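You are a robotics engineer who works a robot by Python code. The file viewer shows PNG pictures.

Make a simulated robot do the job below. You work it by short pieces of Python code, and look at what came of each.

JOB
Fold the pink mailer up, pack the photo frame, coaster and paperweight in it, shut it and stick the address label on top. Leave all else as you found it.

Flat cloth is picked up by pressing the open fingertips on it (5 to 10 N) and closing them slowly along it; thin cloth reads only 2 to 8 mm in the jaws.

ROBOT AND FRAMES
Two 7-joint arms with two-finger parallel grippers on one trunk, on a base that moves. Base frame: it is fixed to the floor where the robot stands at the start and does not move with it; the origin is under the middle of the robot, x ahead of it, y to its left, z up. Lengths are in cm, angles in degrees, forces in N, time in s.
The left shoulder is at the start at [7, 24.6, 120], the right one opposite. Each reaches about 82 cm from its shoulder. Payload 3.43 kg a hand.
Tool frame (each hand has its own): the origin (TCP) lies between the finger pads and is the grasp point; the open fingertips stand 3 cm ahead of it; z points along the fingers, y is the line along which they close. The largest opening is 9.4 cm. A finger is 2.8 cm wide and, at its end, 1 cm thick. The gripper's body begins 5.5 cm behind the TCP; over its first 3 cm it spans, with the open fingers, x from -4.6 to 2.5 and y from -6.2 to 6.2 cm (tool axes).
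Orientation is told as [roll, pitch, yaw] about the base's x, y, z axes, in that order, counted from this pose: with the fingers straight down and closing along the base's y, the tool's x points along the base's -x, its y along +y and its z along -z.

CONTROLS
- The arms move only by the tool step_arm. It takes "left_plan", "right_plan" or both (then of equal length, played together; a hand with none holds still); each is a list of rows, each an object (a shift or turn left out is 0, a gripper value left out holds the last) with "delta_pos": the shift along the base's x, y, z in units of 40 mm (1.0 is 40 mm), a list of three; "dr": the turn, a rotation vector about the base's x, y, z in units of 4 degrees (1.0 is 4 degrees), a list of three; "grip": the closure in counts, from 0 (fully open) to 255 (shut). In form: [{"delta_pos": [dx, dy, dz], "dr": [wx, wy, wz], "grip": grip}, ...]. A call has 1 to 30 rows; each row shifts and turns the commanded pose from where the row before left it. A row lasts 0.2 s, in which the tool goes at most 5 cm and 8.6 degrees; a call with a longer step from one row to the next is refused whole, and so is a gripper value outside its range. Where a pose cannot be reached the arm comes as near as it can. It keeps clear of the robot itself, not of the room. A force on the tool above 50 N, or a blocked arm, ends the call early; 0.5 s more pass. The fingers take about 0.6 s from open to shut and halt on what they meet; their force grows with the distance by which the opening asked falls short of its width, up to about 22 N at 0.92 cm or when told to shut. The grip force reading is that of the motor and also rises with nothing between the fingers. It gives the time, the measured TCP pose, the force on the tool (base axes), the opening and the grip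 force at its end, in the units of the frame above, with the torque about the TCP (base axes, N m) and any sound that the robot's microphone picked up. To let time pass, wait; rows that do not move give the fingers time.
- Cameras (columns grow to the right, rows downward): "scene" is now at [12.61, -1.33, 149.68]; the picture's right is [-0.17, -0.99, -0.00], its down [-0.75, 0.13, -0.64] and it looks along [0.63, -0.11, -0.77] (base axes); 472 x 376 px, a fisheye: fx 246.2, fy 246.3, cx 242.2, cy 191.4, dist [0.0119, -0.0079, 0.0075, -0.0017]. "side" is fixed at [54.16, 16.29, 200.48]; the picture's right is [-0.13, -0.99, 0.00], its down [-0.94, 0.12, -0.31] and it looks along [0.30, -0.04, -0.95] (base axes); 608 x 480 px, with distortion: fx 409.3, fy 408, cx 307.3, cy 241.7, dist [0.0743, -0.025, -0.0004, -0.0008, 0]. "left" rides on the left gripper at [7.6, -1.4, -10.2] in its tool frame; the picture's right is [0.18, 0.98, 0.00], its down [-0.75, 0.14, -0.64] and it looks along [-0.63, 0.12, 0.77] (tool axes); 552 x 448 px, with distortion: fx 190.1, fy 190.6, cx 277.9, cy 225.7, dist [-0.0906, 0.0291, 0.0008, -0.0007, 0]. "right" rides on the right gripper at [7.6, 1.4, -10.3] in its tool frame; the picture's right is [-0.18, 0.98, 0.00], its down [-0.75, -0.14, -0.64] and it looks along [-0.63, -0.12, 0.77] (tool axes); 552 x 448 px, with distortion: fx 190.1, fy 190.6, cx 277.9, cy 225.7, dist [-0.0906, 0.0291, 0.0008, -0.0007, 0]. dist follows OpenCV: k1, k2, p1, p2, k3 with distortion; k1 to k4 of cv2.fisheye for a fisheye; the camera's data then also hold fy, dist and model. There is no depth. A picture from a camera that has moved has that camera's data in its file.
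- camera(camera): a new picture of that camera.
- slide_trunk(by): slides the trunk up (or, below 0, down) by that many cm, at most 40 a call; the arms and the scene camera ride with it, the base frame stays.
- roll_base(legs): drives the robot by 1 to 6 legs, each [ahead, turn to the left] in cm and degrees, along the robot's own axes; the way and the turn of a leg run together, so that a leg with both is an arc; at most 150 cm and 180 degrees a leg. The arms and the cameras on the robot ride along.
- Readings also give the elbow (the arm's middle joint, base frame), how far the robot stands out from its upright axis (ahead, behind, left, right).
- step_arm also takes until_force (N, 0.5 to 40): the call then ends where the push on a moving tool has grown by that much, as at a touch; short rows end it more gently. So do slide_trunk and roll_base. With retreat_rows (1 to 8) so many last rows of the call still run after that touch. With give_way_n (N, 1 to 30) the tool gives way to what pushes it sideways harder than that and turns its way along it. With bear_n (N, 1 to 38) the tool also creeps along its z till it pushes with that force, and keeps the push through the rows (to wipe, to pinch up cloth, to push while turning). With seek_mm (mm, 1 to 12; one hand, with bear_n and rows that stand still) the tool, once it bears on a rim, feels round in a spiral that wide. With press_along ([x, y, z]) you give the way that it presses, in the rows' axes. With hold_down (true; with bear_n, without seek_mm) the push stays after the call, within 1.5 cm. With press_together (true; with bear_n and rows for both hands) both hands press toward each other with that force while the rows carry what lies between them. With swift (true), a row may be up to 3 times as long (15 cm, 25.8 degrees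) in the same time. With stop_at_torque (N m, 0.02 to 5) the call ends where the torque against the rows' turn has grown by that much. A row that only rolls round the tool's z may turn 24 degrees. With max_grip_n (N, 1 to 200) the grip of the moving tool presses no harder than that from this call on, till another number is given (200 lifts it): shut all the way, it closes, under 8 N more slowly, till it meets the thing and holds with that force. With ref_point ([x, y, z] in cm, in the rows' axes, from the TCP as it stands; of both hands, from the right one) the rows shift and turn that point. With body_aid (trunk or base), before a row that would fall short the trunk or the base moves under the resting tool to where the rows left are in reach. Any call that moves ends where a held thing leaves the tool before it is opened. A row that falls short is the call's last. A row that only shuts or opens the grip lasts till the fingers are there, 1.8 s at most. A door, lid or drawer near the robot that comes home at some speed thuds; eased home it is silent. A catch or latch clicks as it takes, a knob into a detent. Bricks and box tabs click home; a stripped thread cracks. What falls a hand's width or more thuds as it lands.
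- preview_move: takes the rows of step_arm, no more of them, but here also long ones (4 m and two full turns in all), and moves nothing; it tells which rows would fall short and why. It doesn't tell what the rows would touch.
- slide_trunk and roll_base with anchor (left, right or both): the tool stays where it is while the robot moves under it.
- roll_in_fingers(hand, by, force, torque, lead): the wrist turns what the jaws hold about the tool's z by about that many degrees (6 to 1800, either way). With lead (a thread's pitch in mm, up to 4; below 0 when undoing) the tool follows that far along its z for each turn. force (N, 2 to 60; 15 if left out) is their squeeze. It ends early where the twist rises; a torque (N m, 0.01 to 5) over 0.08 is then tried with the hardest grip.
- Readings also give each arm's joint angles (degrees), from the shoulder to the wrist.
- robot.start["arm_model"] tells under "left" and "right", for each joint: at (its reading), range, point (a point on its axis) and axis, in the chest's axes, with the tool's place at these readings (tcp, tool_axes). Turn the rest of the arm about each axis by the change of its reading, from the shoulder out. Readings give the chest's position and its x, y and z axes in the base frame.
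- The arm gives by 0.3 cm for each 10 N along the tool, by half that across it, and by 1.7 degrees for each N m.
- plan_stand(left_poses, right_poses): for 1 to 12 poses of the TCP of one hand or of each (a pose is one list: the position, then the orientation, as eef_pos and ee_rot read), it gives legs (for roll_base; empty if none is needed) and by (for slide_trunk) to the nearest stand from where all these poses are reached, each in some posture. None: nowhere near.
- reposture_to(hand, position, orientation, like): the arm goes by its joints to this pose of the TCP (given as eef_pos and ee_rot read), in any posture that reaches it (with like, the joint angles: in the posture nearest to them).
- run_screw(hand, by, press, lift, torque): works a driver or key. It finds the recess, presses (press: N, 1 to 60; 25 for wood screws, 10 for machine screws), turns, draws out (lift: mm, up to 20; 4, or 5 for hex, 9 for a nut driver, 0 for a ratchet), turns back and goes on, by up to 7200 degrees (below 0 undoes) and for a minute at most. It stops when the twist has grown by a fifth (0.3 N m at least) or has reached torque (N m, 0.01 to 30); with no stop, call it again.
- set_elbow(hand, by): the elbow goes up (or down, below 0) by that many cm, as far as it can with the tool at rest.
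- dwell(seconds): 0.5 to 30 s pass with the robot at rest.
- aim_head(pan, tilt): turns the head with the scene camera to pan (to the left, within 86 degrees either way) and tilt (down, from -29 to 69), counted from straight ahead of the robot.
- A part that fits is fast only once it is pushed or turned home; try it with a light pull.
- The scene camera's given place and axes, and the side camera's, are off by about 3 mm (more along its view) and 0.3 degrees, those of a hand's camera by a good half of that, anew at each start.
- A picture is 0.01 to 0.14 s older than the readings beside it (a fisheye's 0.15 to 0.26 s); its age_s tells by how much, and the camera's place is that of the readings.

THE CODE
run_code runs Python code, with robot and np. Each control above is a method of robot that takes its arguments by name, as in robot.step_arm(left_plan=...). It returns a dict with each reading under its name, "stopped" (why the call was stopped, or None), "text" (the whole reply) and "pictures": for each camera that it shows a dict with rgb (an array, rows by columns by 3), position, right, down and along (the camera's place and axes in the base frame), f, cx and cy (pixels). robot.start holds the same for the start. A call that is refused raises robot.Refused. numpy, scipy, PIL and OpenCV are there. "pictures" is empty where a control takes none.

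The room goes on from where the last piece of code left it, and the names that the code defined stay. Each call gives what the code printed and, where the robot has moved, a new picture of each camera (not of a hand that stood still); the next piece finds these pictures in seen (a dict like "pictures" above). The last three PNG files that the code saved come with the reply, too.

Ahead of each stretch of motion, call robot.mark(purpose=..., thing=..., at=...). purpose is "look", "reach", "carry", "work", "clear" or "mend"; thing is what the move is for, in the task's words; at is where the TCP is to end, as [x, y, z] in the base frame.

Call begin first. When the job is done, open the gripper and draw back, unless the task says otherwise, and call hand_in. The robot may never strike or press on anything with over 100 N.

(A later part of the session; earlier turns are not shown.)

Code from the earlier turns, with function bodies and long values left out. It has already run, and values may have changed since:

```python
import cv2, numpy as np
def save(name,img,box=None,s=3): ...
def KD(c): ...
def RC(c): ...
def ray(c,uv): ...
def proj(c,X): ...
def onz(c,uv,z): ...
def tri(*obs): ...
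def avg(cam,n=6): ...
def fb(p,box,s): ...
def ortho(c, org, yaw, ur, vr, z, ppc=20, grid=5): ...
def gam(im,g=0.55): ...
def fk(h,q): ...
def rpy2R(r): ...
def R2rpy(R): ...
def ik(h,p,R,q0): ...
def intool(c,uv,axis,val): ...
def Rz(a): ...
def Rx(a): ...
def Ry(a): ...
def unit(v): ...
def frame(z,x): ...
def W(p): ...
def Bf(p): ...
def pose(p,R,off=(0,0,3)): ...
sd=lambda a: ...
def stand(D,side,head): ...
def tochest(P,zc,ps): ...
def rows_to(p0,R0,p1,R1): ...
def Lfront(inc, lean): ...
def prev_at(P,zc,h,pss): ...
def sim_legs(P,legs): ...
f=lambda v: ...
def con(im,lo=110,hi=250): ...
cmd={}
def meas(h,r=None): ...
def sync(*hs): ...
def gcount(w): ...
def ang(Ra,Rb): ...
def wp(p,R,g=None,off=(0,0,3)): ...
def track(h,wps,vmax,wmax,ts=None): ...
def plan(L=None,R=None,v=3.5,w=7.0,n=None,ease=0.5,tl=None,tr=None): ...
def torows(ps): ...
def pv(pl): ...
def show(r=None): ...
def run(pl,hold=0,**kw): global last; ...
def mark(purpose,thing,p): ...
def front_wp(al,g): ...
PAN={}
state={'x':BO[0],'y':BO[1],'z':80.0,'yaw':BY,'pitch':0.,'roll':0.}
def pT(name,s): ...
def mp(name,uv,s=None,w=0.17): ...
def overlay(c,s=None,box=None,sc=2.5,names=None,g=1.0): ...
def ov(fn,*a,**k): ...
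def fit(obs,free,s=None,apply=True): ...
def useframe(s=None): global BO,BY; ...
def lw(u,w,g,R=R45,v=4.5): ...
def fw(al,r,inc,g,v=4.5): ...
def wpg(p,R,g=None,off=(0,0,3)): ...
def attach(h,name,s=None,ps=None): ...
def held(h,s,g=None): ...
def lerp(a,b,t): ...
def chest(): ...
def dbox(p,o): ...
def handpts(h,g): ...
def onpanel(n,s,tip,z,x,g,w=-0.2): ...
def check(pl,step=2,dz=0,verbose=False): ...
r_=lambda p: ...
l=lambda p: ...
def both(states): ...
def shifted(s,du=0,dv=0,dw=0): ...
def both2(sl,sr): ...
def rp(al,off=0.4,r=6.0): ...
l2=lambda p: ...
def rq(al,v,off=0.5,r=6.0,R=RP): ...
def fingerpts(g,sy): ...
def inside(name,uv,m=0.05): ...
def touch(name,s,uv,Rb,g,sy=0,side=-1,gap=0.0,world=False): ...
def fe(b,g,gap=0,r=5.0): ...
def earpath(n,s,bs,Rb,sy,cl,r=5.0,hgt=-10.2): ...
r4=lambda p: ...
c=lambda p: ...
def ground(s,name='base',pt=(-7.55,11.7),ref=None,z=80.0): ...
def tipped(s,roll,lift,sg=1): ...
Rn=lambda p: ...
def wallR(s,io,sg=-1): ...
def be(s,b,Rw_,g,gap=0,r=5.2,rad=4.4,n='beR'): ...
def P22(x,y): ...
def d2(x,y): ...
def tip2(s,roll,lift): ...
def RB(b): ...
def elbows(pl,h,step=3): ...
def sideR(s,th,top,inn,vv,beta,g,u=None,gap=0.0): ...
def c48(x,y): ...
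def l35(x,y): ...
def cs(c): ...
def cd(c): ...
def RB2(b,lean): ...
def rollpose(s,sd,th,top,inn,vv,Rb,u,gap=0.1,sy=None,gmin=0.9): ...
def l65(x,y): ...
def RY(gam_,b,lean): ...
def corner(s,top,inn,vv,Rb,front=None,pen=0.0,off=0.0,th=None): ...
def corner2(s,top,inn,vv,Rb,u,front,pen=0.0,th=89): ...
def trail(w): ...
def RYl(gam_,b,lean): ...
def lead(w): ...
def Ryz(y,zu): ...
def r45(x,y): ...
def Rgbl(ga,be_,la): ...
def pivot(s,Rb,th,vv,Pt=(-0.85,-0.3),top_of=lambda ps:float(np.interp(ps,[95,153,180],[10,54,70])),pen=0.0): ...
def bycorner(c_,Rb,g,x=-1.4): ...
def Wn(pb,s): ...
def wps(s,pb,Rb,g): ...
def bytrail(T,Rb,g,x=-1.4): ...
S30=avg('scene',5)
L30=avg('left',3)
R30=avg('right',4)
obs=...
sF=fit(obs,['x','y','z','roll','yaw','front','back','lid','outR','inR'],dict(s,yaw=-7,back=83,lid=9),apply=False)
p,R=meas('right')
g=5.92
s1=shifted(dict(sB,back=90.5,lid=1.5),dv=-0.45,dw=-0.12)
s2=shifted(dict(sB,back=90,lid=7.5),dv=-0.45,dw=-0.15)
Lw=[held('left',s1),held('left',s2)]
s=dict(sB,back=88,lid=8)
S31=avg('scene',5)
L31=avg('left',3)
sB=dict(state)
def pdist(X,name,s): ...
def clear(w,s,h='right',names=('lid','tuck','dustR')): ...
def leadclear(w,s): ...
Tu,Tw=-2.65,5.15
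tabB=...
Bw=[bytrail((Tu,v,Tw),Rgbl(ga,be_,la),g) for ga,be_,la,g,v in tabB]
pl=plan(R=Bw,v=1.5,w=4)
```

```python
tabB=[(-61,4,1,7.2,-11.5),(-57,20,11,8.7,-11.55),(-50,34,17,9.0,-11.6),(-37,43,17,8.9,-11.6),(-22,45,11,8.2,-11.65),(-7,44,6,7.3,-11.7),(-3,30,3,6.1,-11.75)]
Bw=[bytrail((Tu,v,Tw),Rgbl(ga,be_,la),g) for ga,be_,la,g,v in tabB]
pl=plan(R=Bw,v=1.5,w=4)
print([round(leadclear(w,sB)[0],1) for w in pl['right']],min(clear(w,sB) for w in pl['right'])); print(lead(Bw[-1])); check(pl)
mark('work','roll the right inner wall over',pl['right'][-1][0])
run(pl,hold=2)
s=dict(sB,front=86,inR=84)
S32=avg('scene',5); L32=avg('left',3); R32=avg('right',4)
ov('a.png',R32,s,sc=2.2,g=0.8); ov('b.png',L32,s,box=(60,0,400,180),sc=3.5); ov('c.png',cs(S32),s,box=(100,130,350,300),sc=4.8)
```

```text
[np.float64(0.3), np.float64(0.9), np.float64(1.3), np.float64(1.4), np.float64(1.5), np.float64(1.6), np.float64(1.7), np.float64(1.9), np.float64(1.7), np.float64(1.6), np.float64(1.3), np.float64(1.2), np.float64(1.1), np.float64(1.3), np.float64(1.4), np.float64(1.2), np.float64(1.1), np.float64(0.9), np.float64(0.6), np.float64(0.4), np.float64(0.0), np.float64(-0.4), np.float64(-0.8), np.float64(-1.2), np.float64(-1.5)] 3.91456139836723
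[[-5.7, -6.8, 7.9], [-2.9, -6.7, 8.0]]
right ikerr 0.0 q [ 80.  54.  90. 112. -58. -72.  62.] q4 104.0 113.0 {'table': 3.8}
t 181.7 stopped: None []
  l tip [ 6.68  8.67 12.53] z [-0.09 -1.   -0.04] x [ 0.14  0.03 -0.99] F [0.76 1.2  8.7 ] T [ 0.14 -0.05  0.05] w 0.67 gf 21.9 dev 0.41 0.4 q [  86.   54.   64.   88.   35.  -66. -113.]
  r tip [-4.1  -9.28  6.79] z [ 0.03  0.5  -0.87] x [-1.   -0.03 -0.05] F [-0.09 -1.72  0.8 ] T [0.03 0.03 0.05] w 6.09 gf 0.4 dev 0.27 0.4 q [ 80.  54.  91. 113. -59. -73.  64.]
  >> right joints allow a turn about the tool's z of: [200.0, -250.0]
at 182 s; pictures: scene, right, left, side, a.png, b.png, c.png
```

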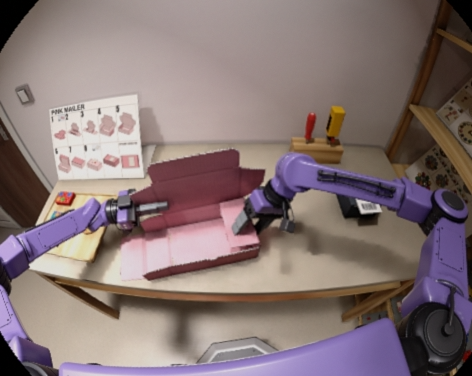

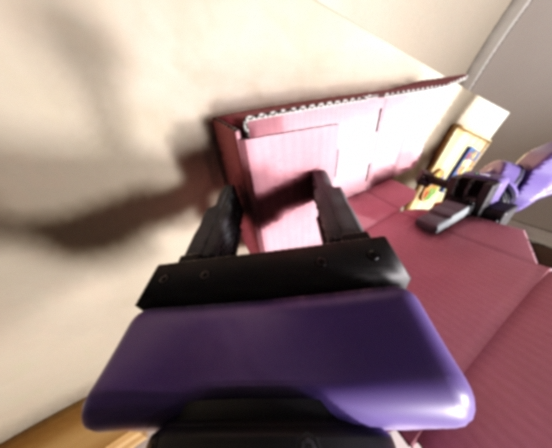

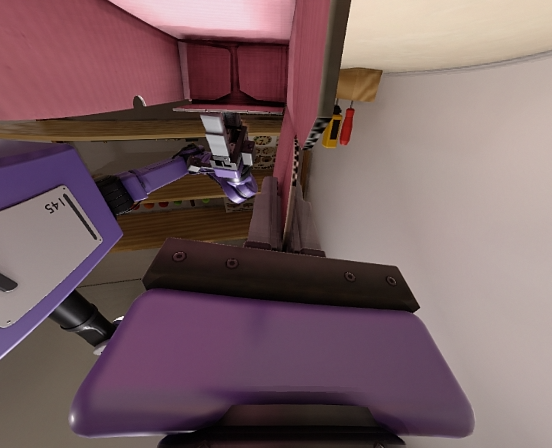

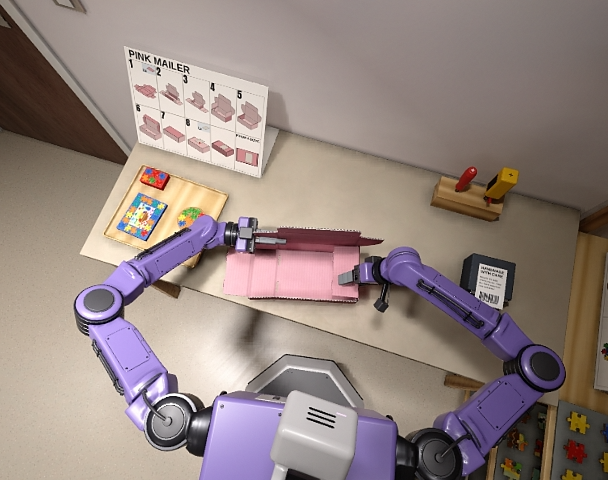

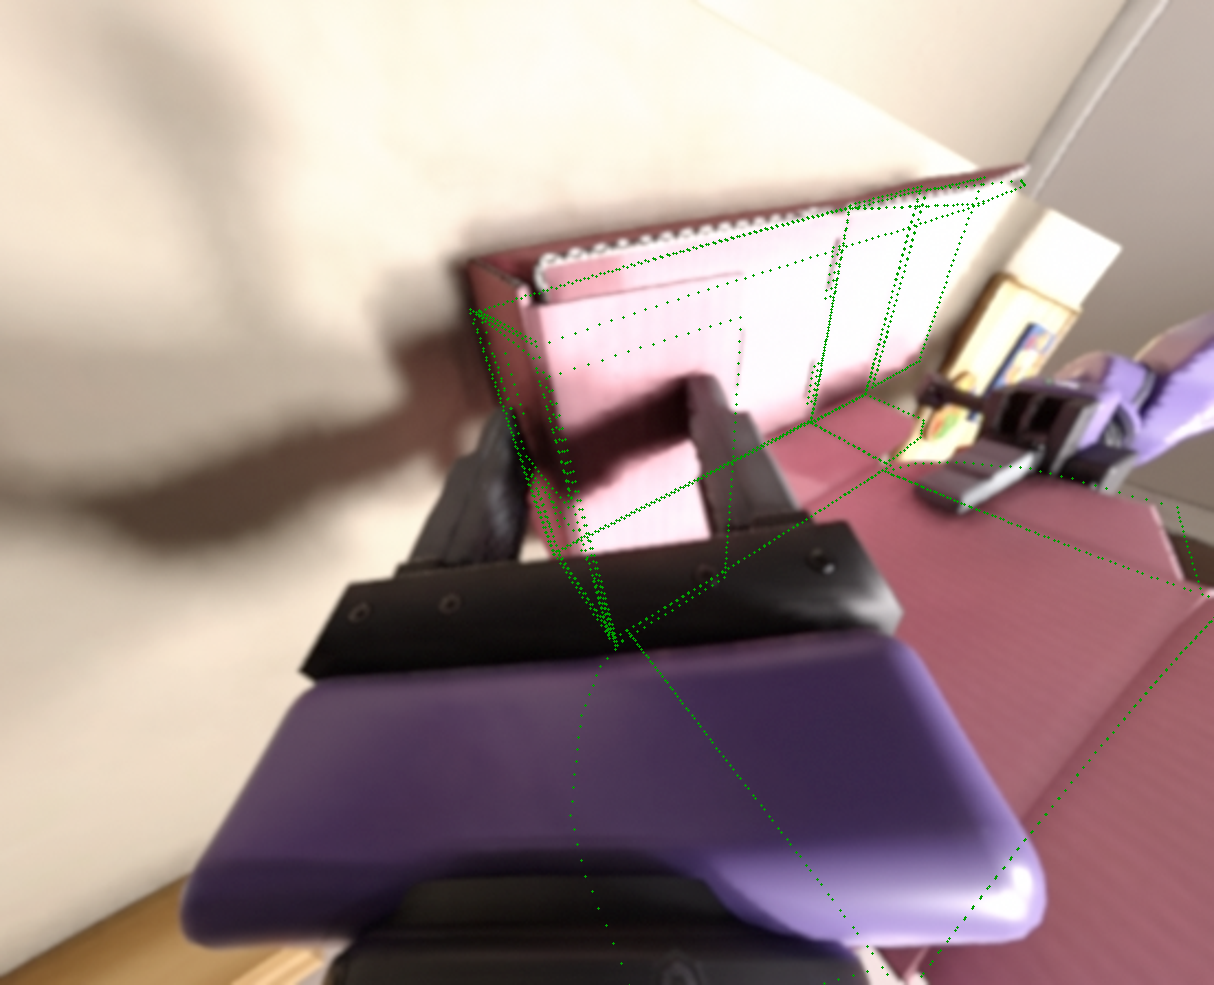

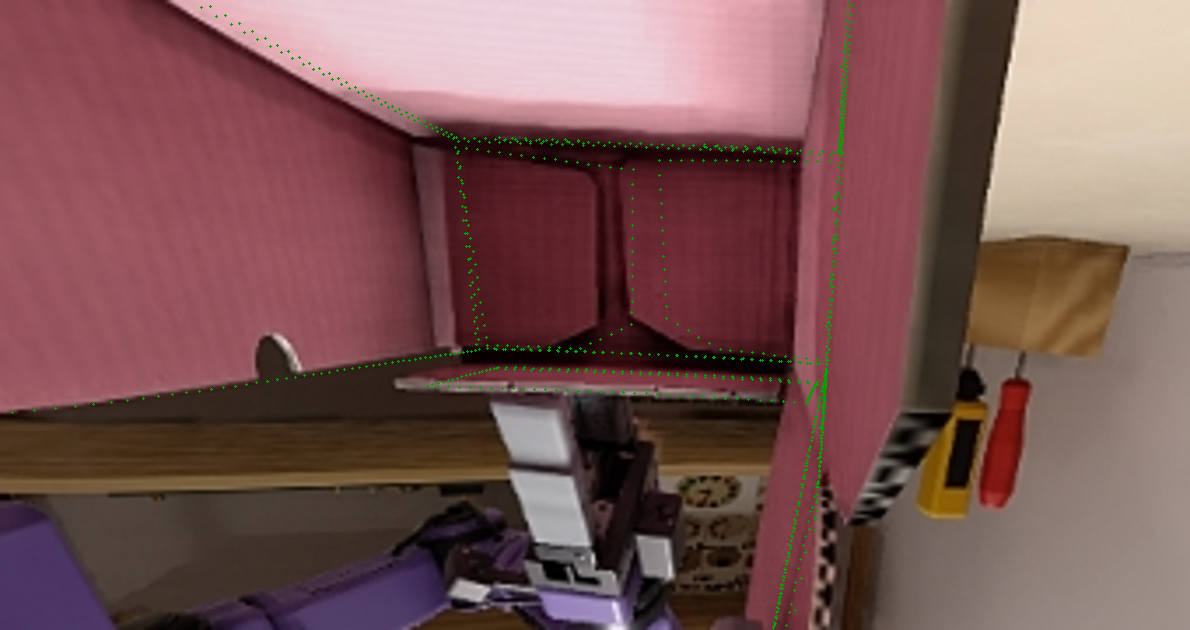

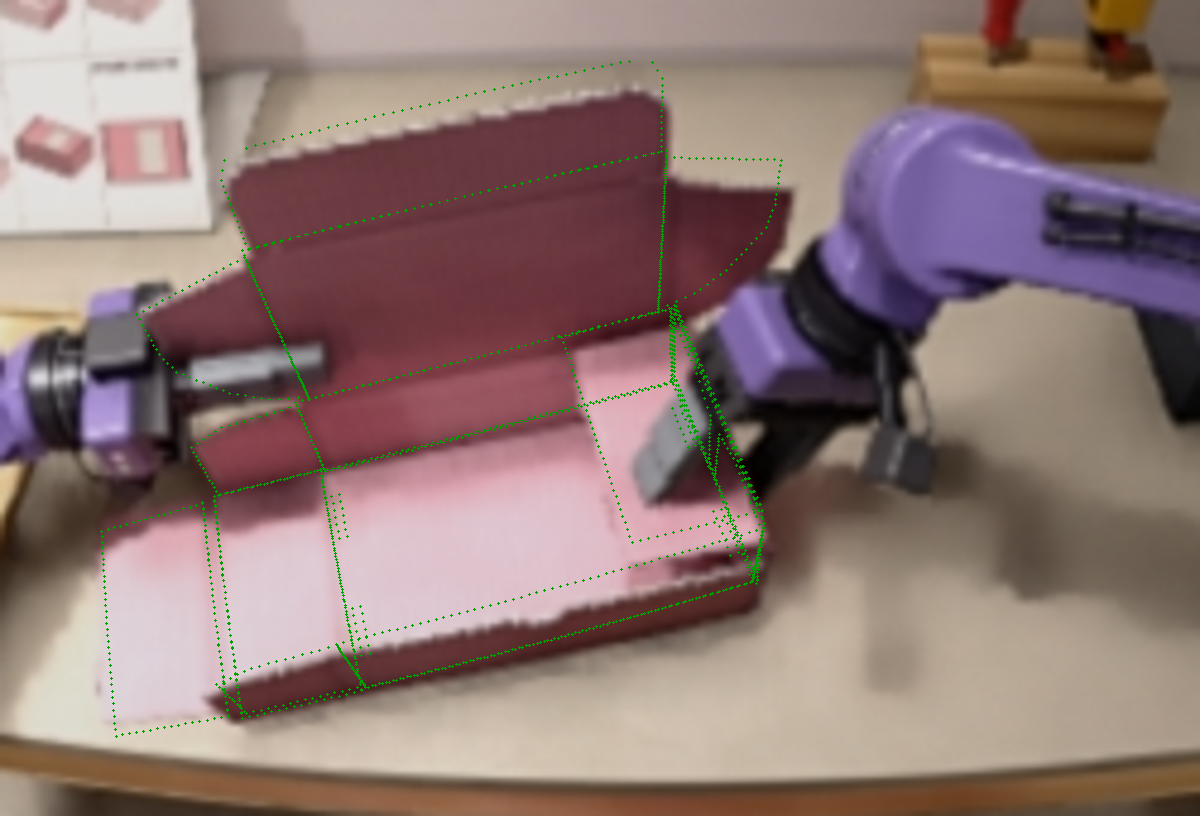

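```python
obs=[(L32,'feR',(-7.85,-18.5),l35(596,170)),(L32,'feR',(-13.1,-18.5),l35(598,322)),(L32,'front',(-14.75,-11.45),l35(435,349)),(L32,'beR',(7.85,-18.5),l35(623,163)),(L32,'beR',(13.1,-18.5),l35(628,314)),(L32,'inR',(-7.05,-26.7),l35(395,382)),(L32,'inR',(7.05,-26.7),l35(782,397)),(L32,'front',(-14.75,0),l35(279,376)),(L32,'base',(-7.55,-11.6),l35(413,137)),(L32,'base',(7.55,-11.6),l35(802,151)),(L32,'beL',(13.1,18.5),l35(903,410)),(L32,'beL',(14.25,16.2),l35(848,522)),
(R32,'outR',(-7.65,-11.7),P22(470,262)),(R32,'outR',(-7.65,-18.85),P22(521,288)),(R32,'inR',(-7.3,-19.65),P22(540,305)),(R32,'inR',(-7.05,-26.7),P22(744,272)),(R32,'front',(-14.75,-11.45),P22(540,262)),(R32,'base',(7.55,11.6),P22(812,420)),
(cs(S32),'inL',(-7.05,26.7),c48(105,722)),(cs(S32),'base',(7.55,11.6),c48(323,473)),(cs(S32),'base',(-7.55,-11.7),c48(755,607)),(cs(S32),'lid',(29.75,10.6),c48(250,254)),(cs(S32),'lid',(29.75,-10.6),c48(672,178))]
sF=fit(obs,['x','y','z','yaw','front','back','lid','outR','topR','inR'],dict(s,yaw=-10.5,feR=89,beR=89),apply=False)
state.update(sF); state.update(z=80.15,roll=0); useframe(); sB=dict(state); show()
p,R=meas('right'); g=6.09; print(trail((p,R,g)),lead((p,R,g))); print('cmd',trail((*cmd['right'],6.1)))
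print('ears',Bf(np.r_[mp('feR',[(-14.25,-16.2)],sB),mp('beR',[(14.25,-16.2)],sB)]).round(2),Bf(mp('outR',(0,-18.85),sB,0.09)))
```

```text
{'x': np.float64(81.57), 'y': np.float64(9.25), 'z': np.float64(80.12), 'yaw': np.float64(-10.91), 'front': np.float64(84.73), 'back': np.float64(87.33), 'lid': np.float64(11.3), 'outR': np.float64(86.25), 'topR': np.float64(23.01), 'inR': np.float64(70.28)} res [2.3 2.9 0.7 2.4 1.5 1.3 3.1 1.7 2.3 2.1 0.9 2.4 1.  2.2 2.3 1.3 3.1 3.  0.4 1.5 0.6 0.3 2.5]
t 181.7 stopped: None []
  l tip [ 7.    9.1  12.53] z [-0.02 -1.   -0.04] x [ 0.14  0.04 -0.99] F [0.68 1.25 8.7 ] T [ 0.14 -0.04  0.05] w 0.67 gf 21.9 dev 0.41 0.4 q [  86.   54.   64.   88.   35.  -66. -113.]
  r tip [-2.5  -9.55  6.79] z [-0.01  0.5  -0.87] x [-0.99 -0.1  -0.05] F [ 0.03 -1.73  0.8 ] T [0.02 0.04 0.05] w 6.09 gf 0.4 dev 0.27 0.4 q [ 80.  54.  91. 113. -59. -73.  64.]
  >> right joints allow a turn about the tool's z of: [200.0, -250.0]
[[-3.6, -12.2, 5.3], [-0.8, -11.9, 5.4]] [[-4.2, -7.2, 8.2], [-1.4, -6.9, 8.3]]
cmd [[-3.7, -12.2, 5.0], [-0.9, -11.9, 5.2]]
ears [[ -3.43 -11.45   7.35]
 [  3.12 -11.45   7.15]] [[  0.   -12.17   7.37]]
at 182 s; pictures: none, as the robot has not moved
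```

```python
tab=[(88,20,90,24.5,-5,20),(89,38,92,24.5,-3,10),(89.5,50,97,24.5,-1,3),(89.5,60,103,24.9,0,0)]
Rw=[rollpose(sB,'R',a,b,c_,vv,Rgbl(ga,be_,0),-2.4,gap=0.0) for a,b,c_,vv,ga,be_ in tab]
for w in Rw: print(trail(w),lead(w),round(w[2],2),'lid %.1f'%clear(w,sB))
pl=plan(R=Rw,v=0.7,w=3); check(pl)
mark('work','roll the right inner wall down into the mailer',pl['right'][-1][0])
run(pl,hold=2,until_force=12)
s=dict(sB,outR=89.5,topR=60,inR=103)
S33=avg('scene',5); L33=avg('left',3); R33=avg('right',4)
ov('a.png',R33,s,sc=2.2,g=0.8); ov('b.png',L33,s,box=(130,0,330,140),sc=5.5,g=0.8)
```

```text
[[-3.2, -12.3, 5.0], [-0.4, -12.1, 5.0]] [[-3.6, -7.2, 6.9], [-0.9, -6.9, 6.9]] 5.79 lid 1.8
[[-3.4, -12.1, 4.4], [-0.6, -12.0, 4.4]] [[-3.6, -7.5, 5.2], [-0.8, -7.4, 5.2]] 4.99 lid 2.1
[[-3.7, -12.0, 3.8], [-0.9, -11.9, 3.8]] [[-3.7, -8.3, 4.0], [-0.9, -8.3, 4.0]] 3.96 lid 1.9
[[-3.8, -12.0, 2.9], [-1.0, -12.0, 2.9]] [[-3.8, -9.3, 2.9], [-1.0, -9.3, 2.9]] 2.96 lid 2.1
right ikerr 0.0 q [ 91.  36.  77. 108. -65. -93.  95.] q4 108.0 113.0 {'table': 2.9}
t 184.6 stopped: None []
  l tip [ 7.01  9.08 12.5 ] z [-0.01 -1.   -0.05] x [ 0.14  0.05 -0.99] F [0.13 1.45 6.5 ] T [ 0.09 -0.04  0.07] w 0.67 gf 21.6 dev 0.39 0.3 q [  87.   55.   64.   88.   34.  -66. -113.]
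  r tip [ -2.24 -10.44   3.18] z [ 0.01 -0.   -1.  ] x [-1.   -0.   -0.01] F [0.44 1.41 3.4 ] T [ 0.08  0.02 -0.02] w 2.93 gf 0.7 dev 0.41 0.4 q [ 92.  36.  77. 108. -65. -94.  96.]
  >> right joints allow a turn about the tool's z of: [140.0, -280.0]
at 185 s; pictures: scene, right, side, a.png, b.png
```

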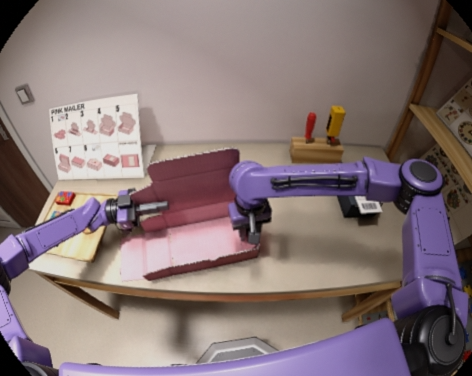

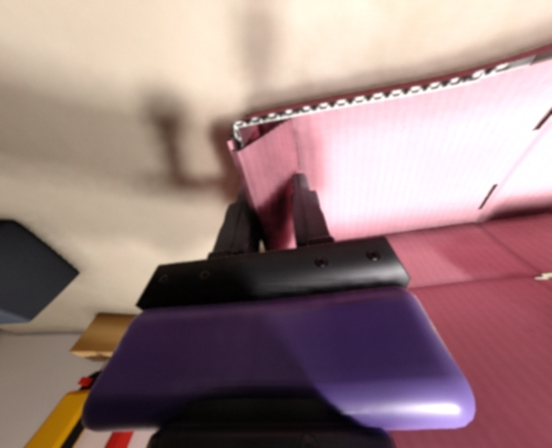

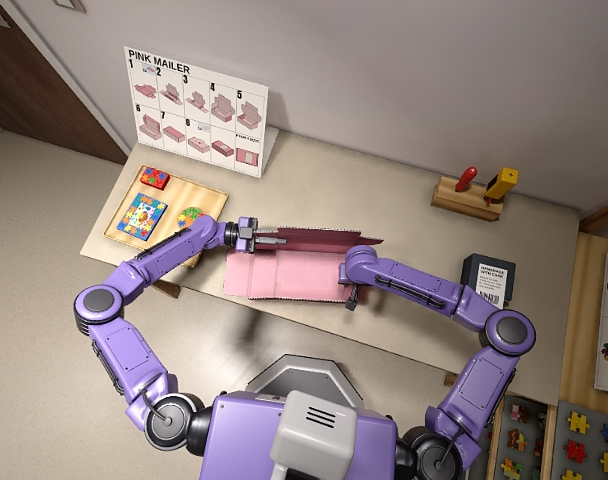

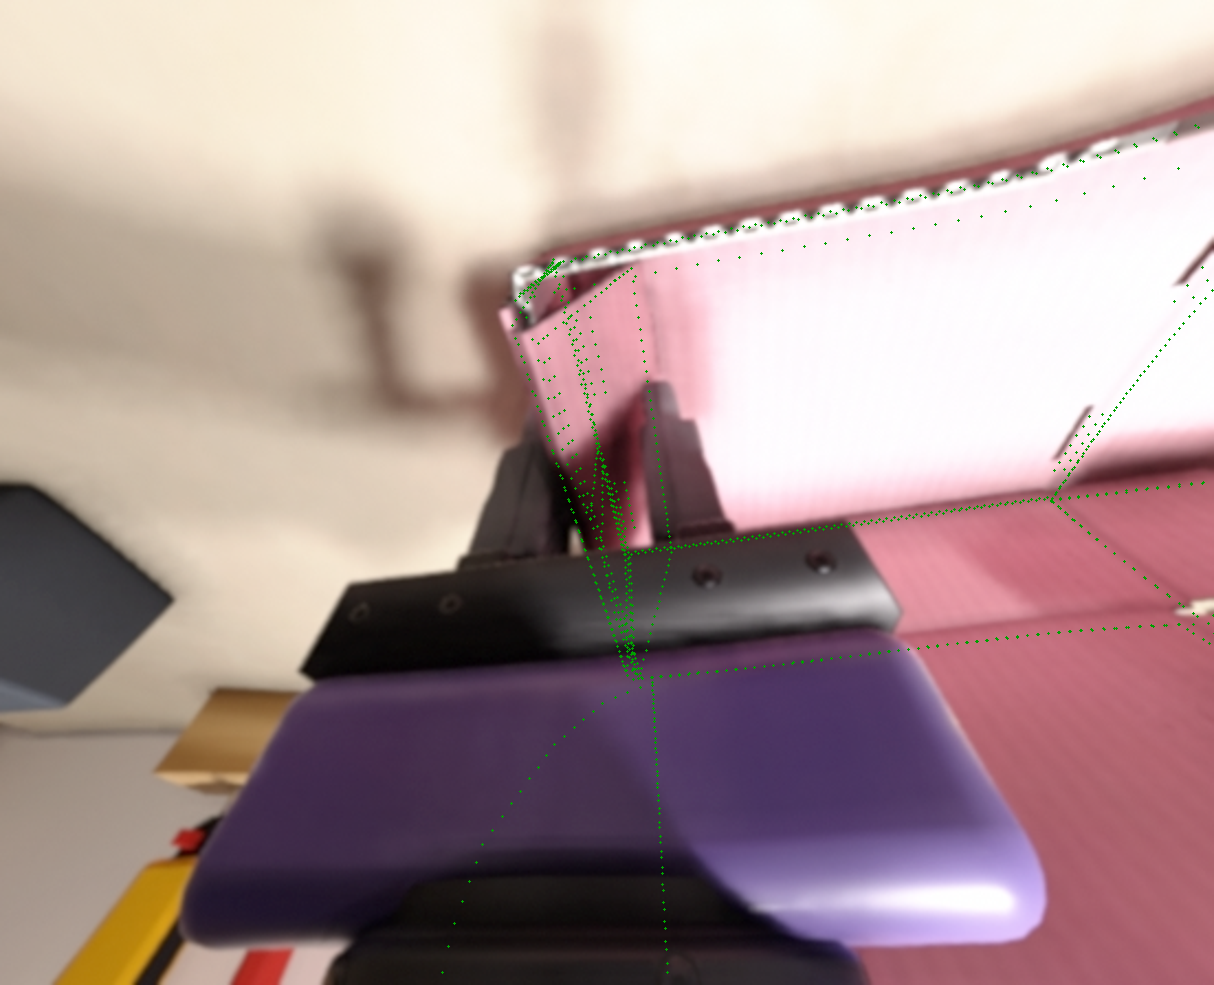

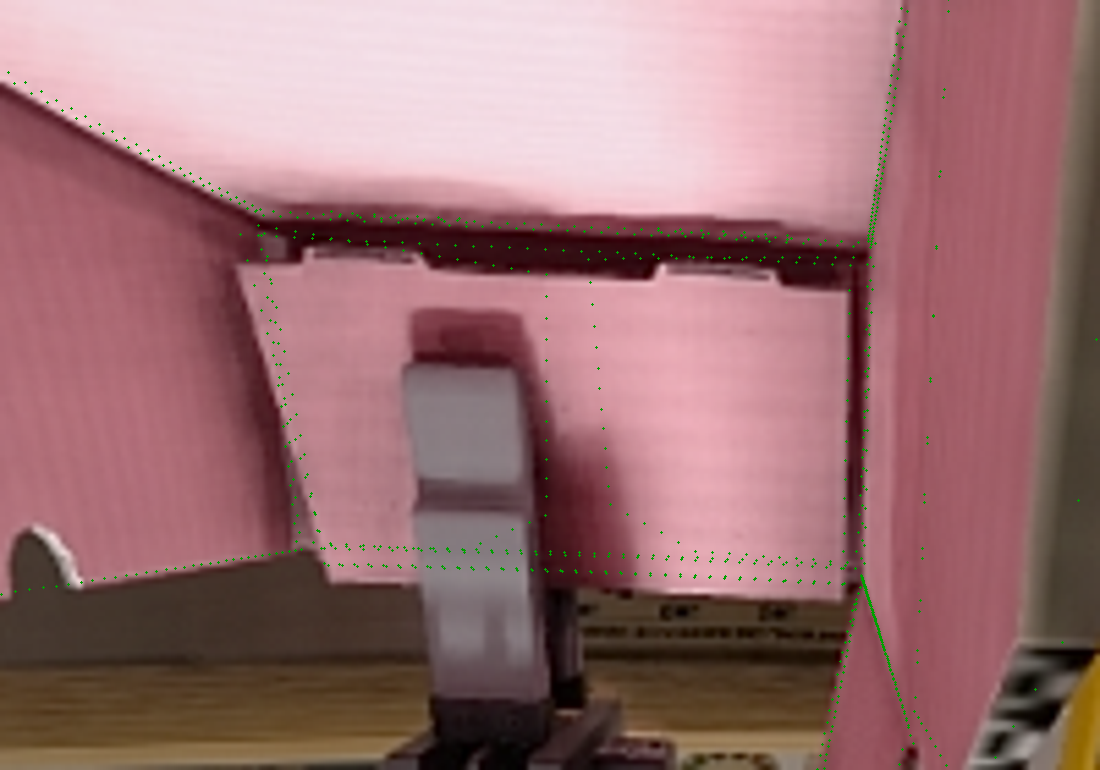

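```python
def l55(x,y): return (130+(x+.5)/5.5-.5,(y+.5)/5.5-.5)
obs=[(L33,'inR',(-7.05,-26.7),l55(235,265)),(L33,'inR',(7.05,-26.7),l55(850,290)),(L33,'inR',(-7.3,-19.65),l55(330,578)),(L33,'inR',(7.3,-19.65),l55(842,597)),(L33,'front',(-14.75,-11.45),l55(298,549)),(L33,'base',(-7.55,-11.6),l55(262,218)),(L33,'base',(7.55,-11.6),l55(868,250)),(L33,'front',(-14.75,0),l55(45,590)),
(R33,'outR',(-7.65,-18.85),P22(505,313)),(R33,'inR',(-7.3,-19.65),P22(522,333)),(R33,'inR',(-7.05,-26.7),P22(636,264)),(R33,'front',(-14.75,-11.45),P22(522,272)),(R33,'base',(5.5,10.9),P22(1057,457)),(R33,'base',(2.4,10.9),P22(1090,407)),(R33,'base',(-2.4,10.9),P22(1178,283))]
sF=fit(obs,['x','y','z','yaw','front','outR','topR','inR'],s,apply=False)
save('a.png',gam(R33['rgb'],0.8),(215,105,315,205),10)
ov('b.png',R33,sF,box=(215,105,315,205),sc=10,g=0.8)
```

```text
{'x': np.float64(81.32), 'y': np.float64(9.27), 'z': np.float64(80.11), 'yaw': np.float64(-10.78), 'front': np.float64(83.14), 'outR': np.float64(89.6), 'topR': np.float64(33.34), 'inR': np.float64(125.3)} res [1.9 2.3 1.3 1.8 2.1 2.2 1.7 2.7 1.  2.6 1.3 7.5 3.6 2.2 4.3]
at 185 s; pictures: a.png, b.png
```

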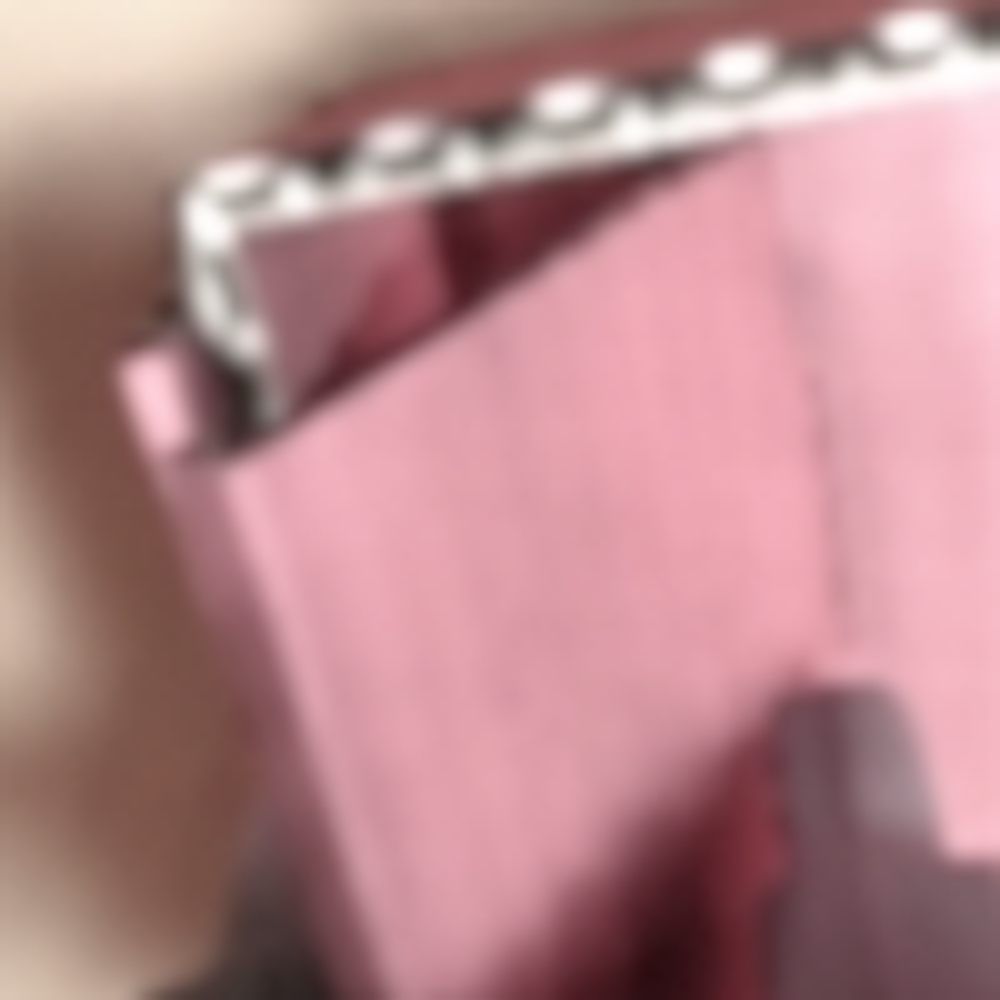

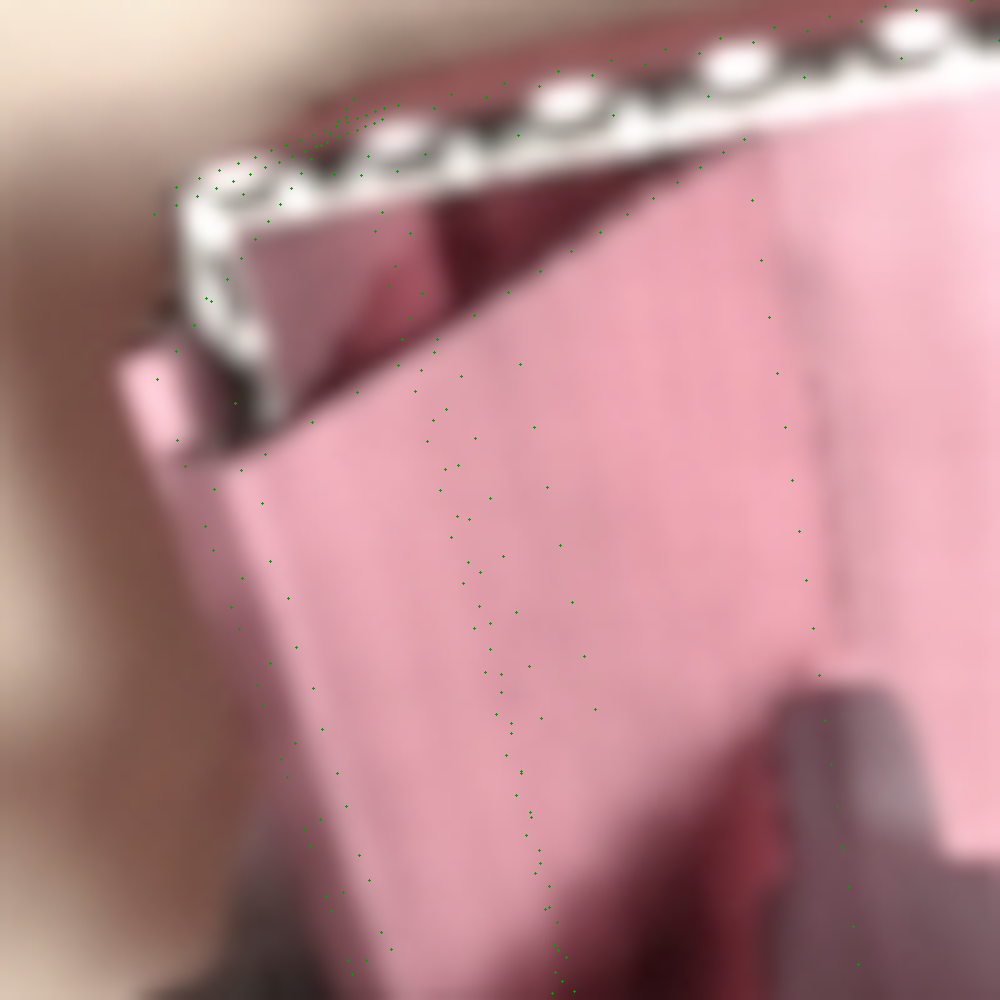

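```python
state.update(x=81.4,y=9.27,yaw=-10.8,front=84.5,outR=89.6,topR=33,inR=125); useframe(); sB=dict(state)
R0=Rgbl(0,0,0)
Rw=[wp((-2.2,-11.05,2.5),R0,2.0),wp((-2.2,-11.35,2.0),R0,1.3),wp((-2.2,-11.38,1.0),R0,1.0)]
pl=plan(R=Rw,v=0.4,w=3,tr=[0.3,0.6,1],n=10)
mark('work','press the right inner wall out and down until its tabs click',pl['right'][-1][0])
run(pl,hold=3)
s=dict(sB,outR=90,topR=90,inR=90)
L34=avg('left',3); R34=avg('right',4)
ov('a.png',R34,s,box=(215,105,315,205),sc=10,g=0.8); ov('b.png',L34,s,box=(130,0,330,140),sc=5.5,g=0.8)
```

```text
t 187.3 stopped: None []
  l tip [ 7.05  9.02 12.42] z [-0.02 -1.   -0.05] x [ 0.14  0.04 -0.99] F [1.11 1.64 4.9 ] T [-0.02 -0.06  0.03] w 0.67 gf 21.9 dev 0.33 0.3 q [  86.   55.   64.   88.   34.  -66. -113.]
  r tip [ -2.05 -11.19   1.73] z [ 0.  0. -1.] x [-1. -0. -0.] F [-0.26 -0.25 10.2 ] T [ 0.01 -0.02  0.01] w 1.39 gf 8.3 dev 0.76 0.3 q [ 90.  37.  76. 108. -67. -91.  94.]
  >> right joints allow a turn about the tool's z of: [150.0, -270.0]
at 187 s; pictures: scene, right, side, a.png, b.png
```

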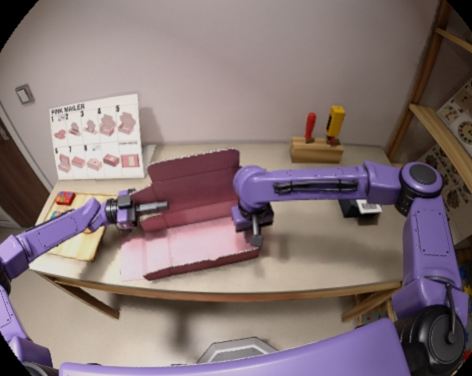

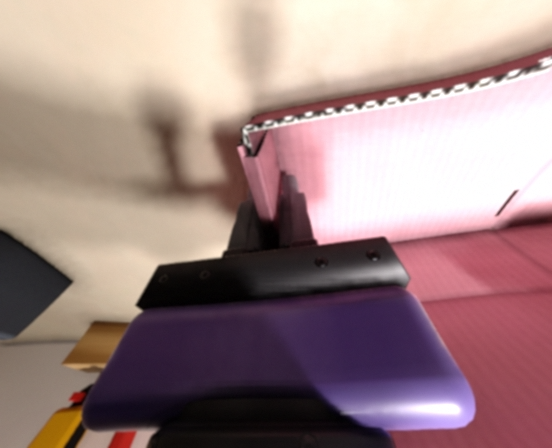

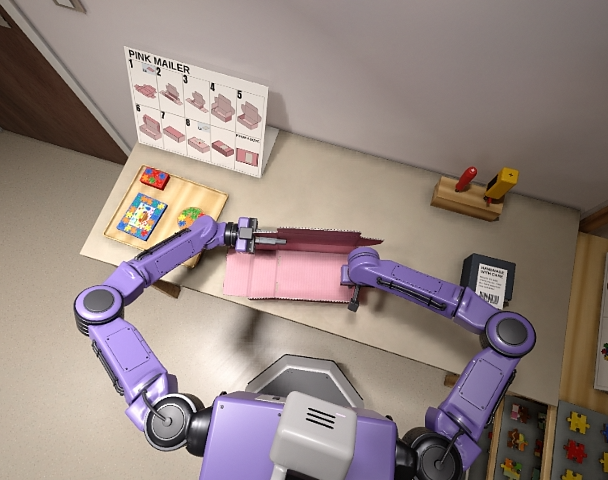

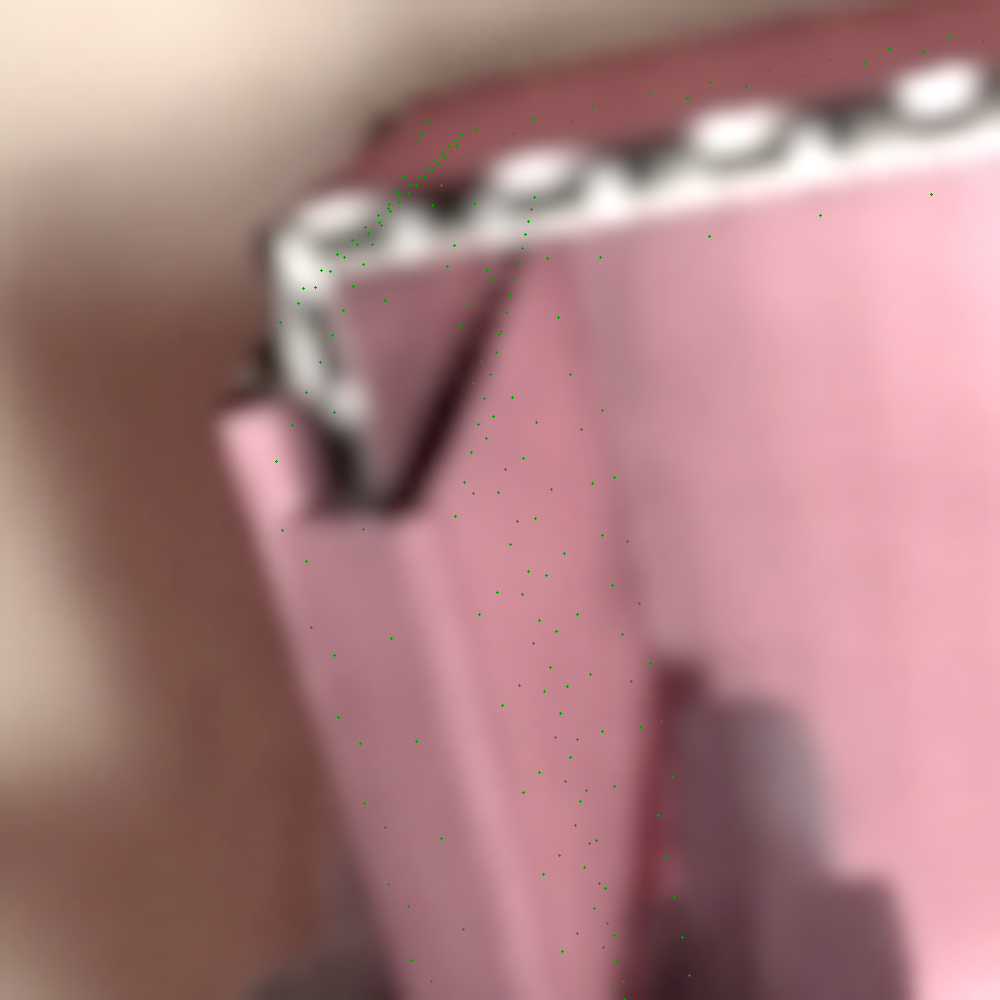

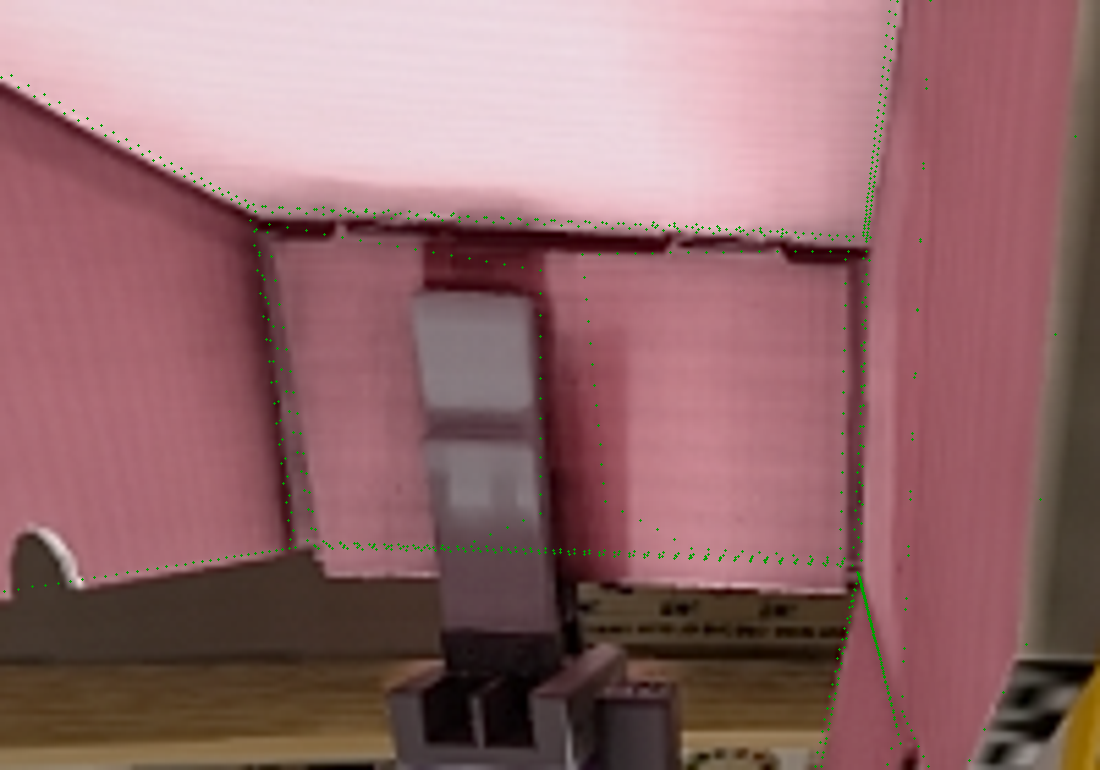

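```python
Rw=[wp((-2.2,-11.38,1.0),R0,0.0)]
run(plan(R=Rw,n=2),hold=1)
Rw=[wp((-2.2,-11.38,-0.5),R0,0.0)]
run(plan(R=Rw,v=0.25,ease=0),hold=2,until_force=26)
L34=avg('left',3); R34=avg('right',4)
ov('a.png',R34,s,box=(215,105,315,205),sc=10,g=0.8); ov('b.png',L34,s,box=(130,0,330,140),sc=5.5,g=0.8)
```

```text
t 188.4 stopped: None []
  l tip [ 7.05  9.02 12.42] z [-0.02 -1.   -0.05] x [ 0.14  0.04 -0.99] F [1.53 2.63 4.1 ] T [-0.04 -0.09  0.01] w 0.67 gf 21.5 dev 0.33 0.3 q [  86.   55.   64.   88.   35.  -66. -113.]
  r tip [ -2.05 -11.26   1.68] z [ 0.   -0.01 -1.  ] x [-1. -0. -0.] F [-1.72 -1.14  9.  ] T [-0.01  0.02 -0.02] w 1.25 gf 22.1 dev 0.71 0.4 q [ 90.  37.  76. 107. -67. -92.  94.]
  >> right joints allow a turn about the tool's z of: [150.0, -270.0]
t 190.2 stopped: None []
  l tip [ 7.12  9.08 12.48] z [-0.02 -1.   -0.05] x [ 0.14  0.04 -0.99] F [3.15 1.11 2.6 ] T [-0.01 -0.16  0.02] w 0.67 gf 22.0 dev 0.39 0.5 q [  86.   54.   64.   88.   35.  -66. -113.]
  r tip [ -2.02 -11.17   0.8 ] z [ 0.01 -0.   -1.  ] x [-1.   -0.   -0.01] F [-3.1  -2.42 25.8 ] T [ 0.   -0.01 -0.04] w 1.26 gf 22.3 dev 1.33 0.7 q [ 89.  37.  76. 107. -69. -91.  94.]
  >> right joints allow a turn about the tool's z of: [150.0, -270.0]
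at 190 s; pictures: scene, right, side, a.png, b.png
```

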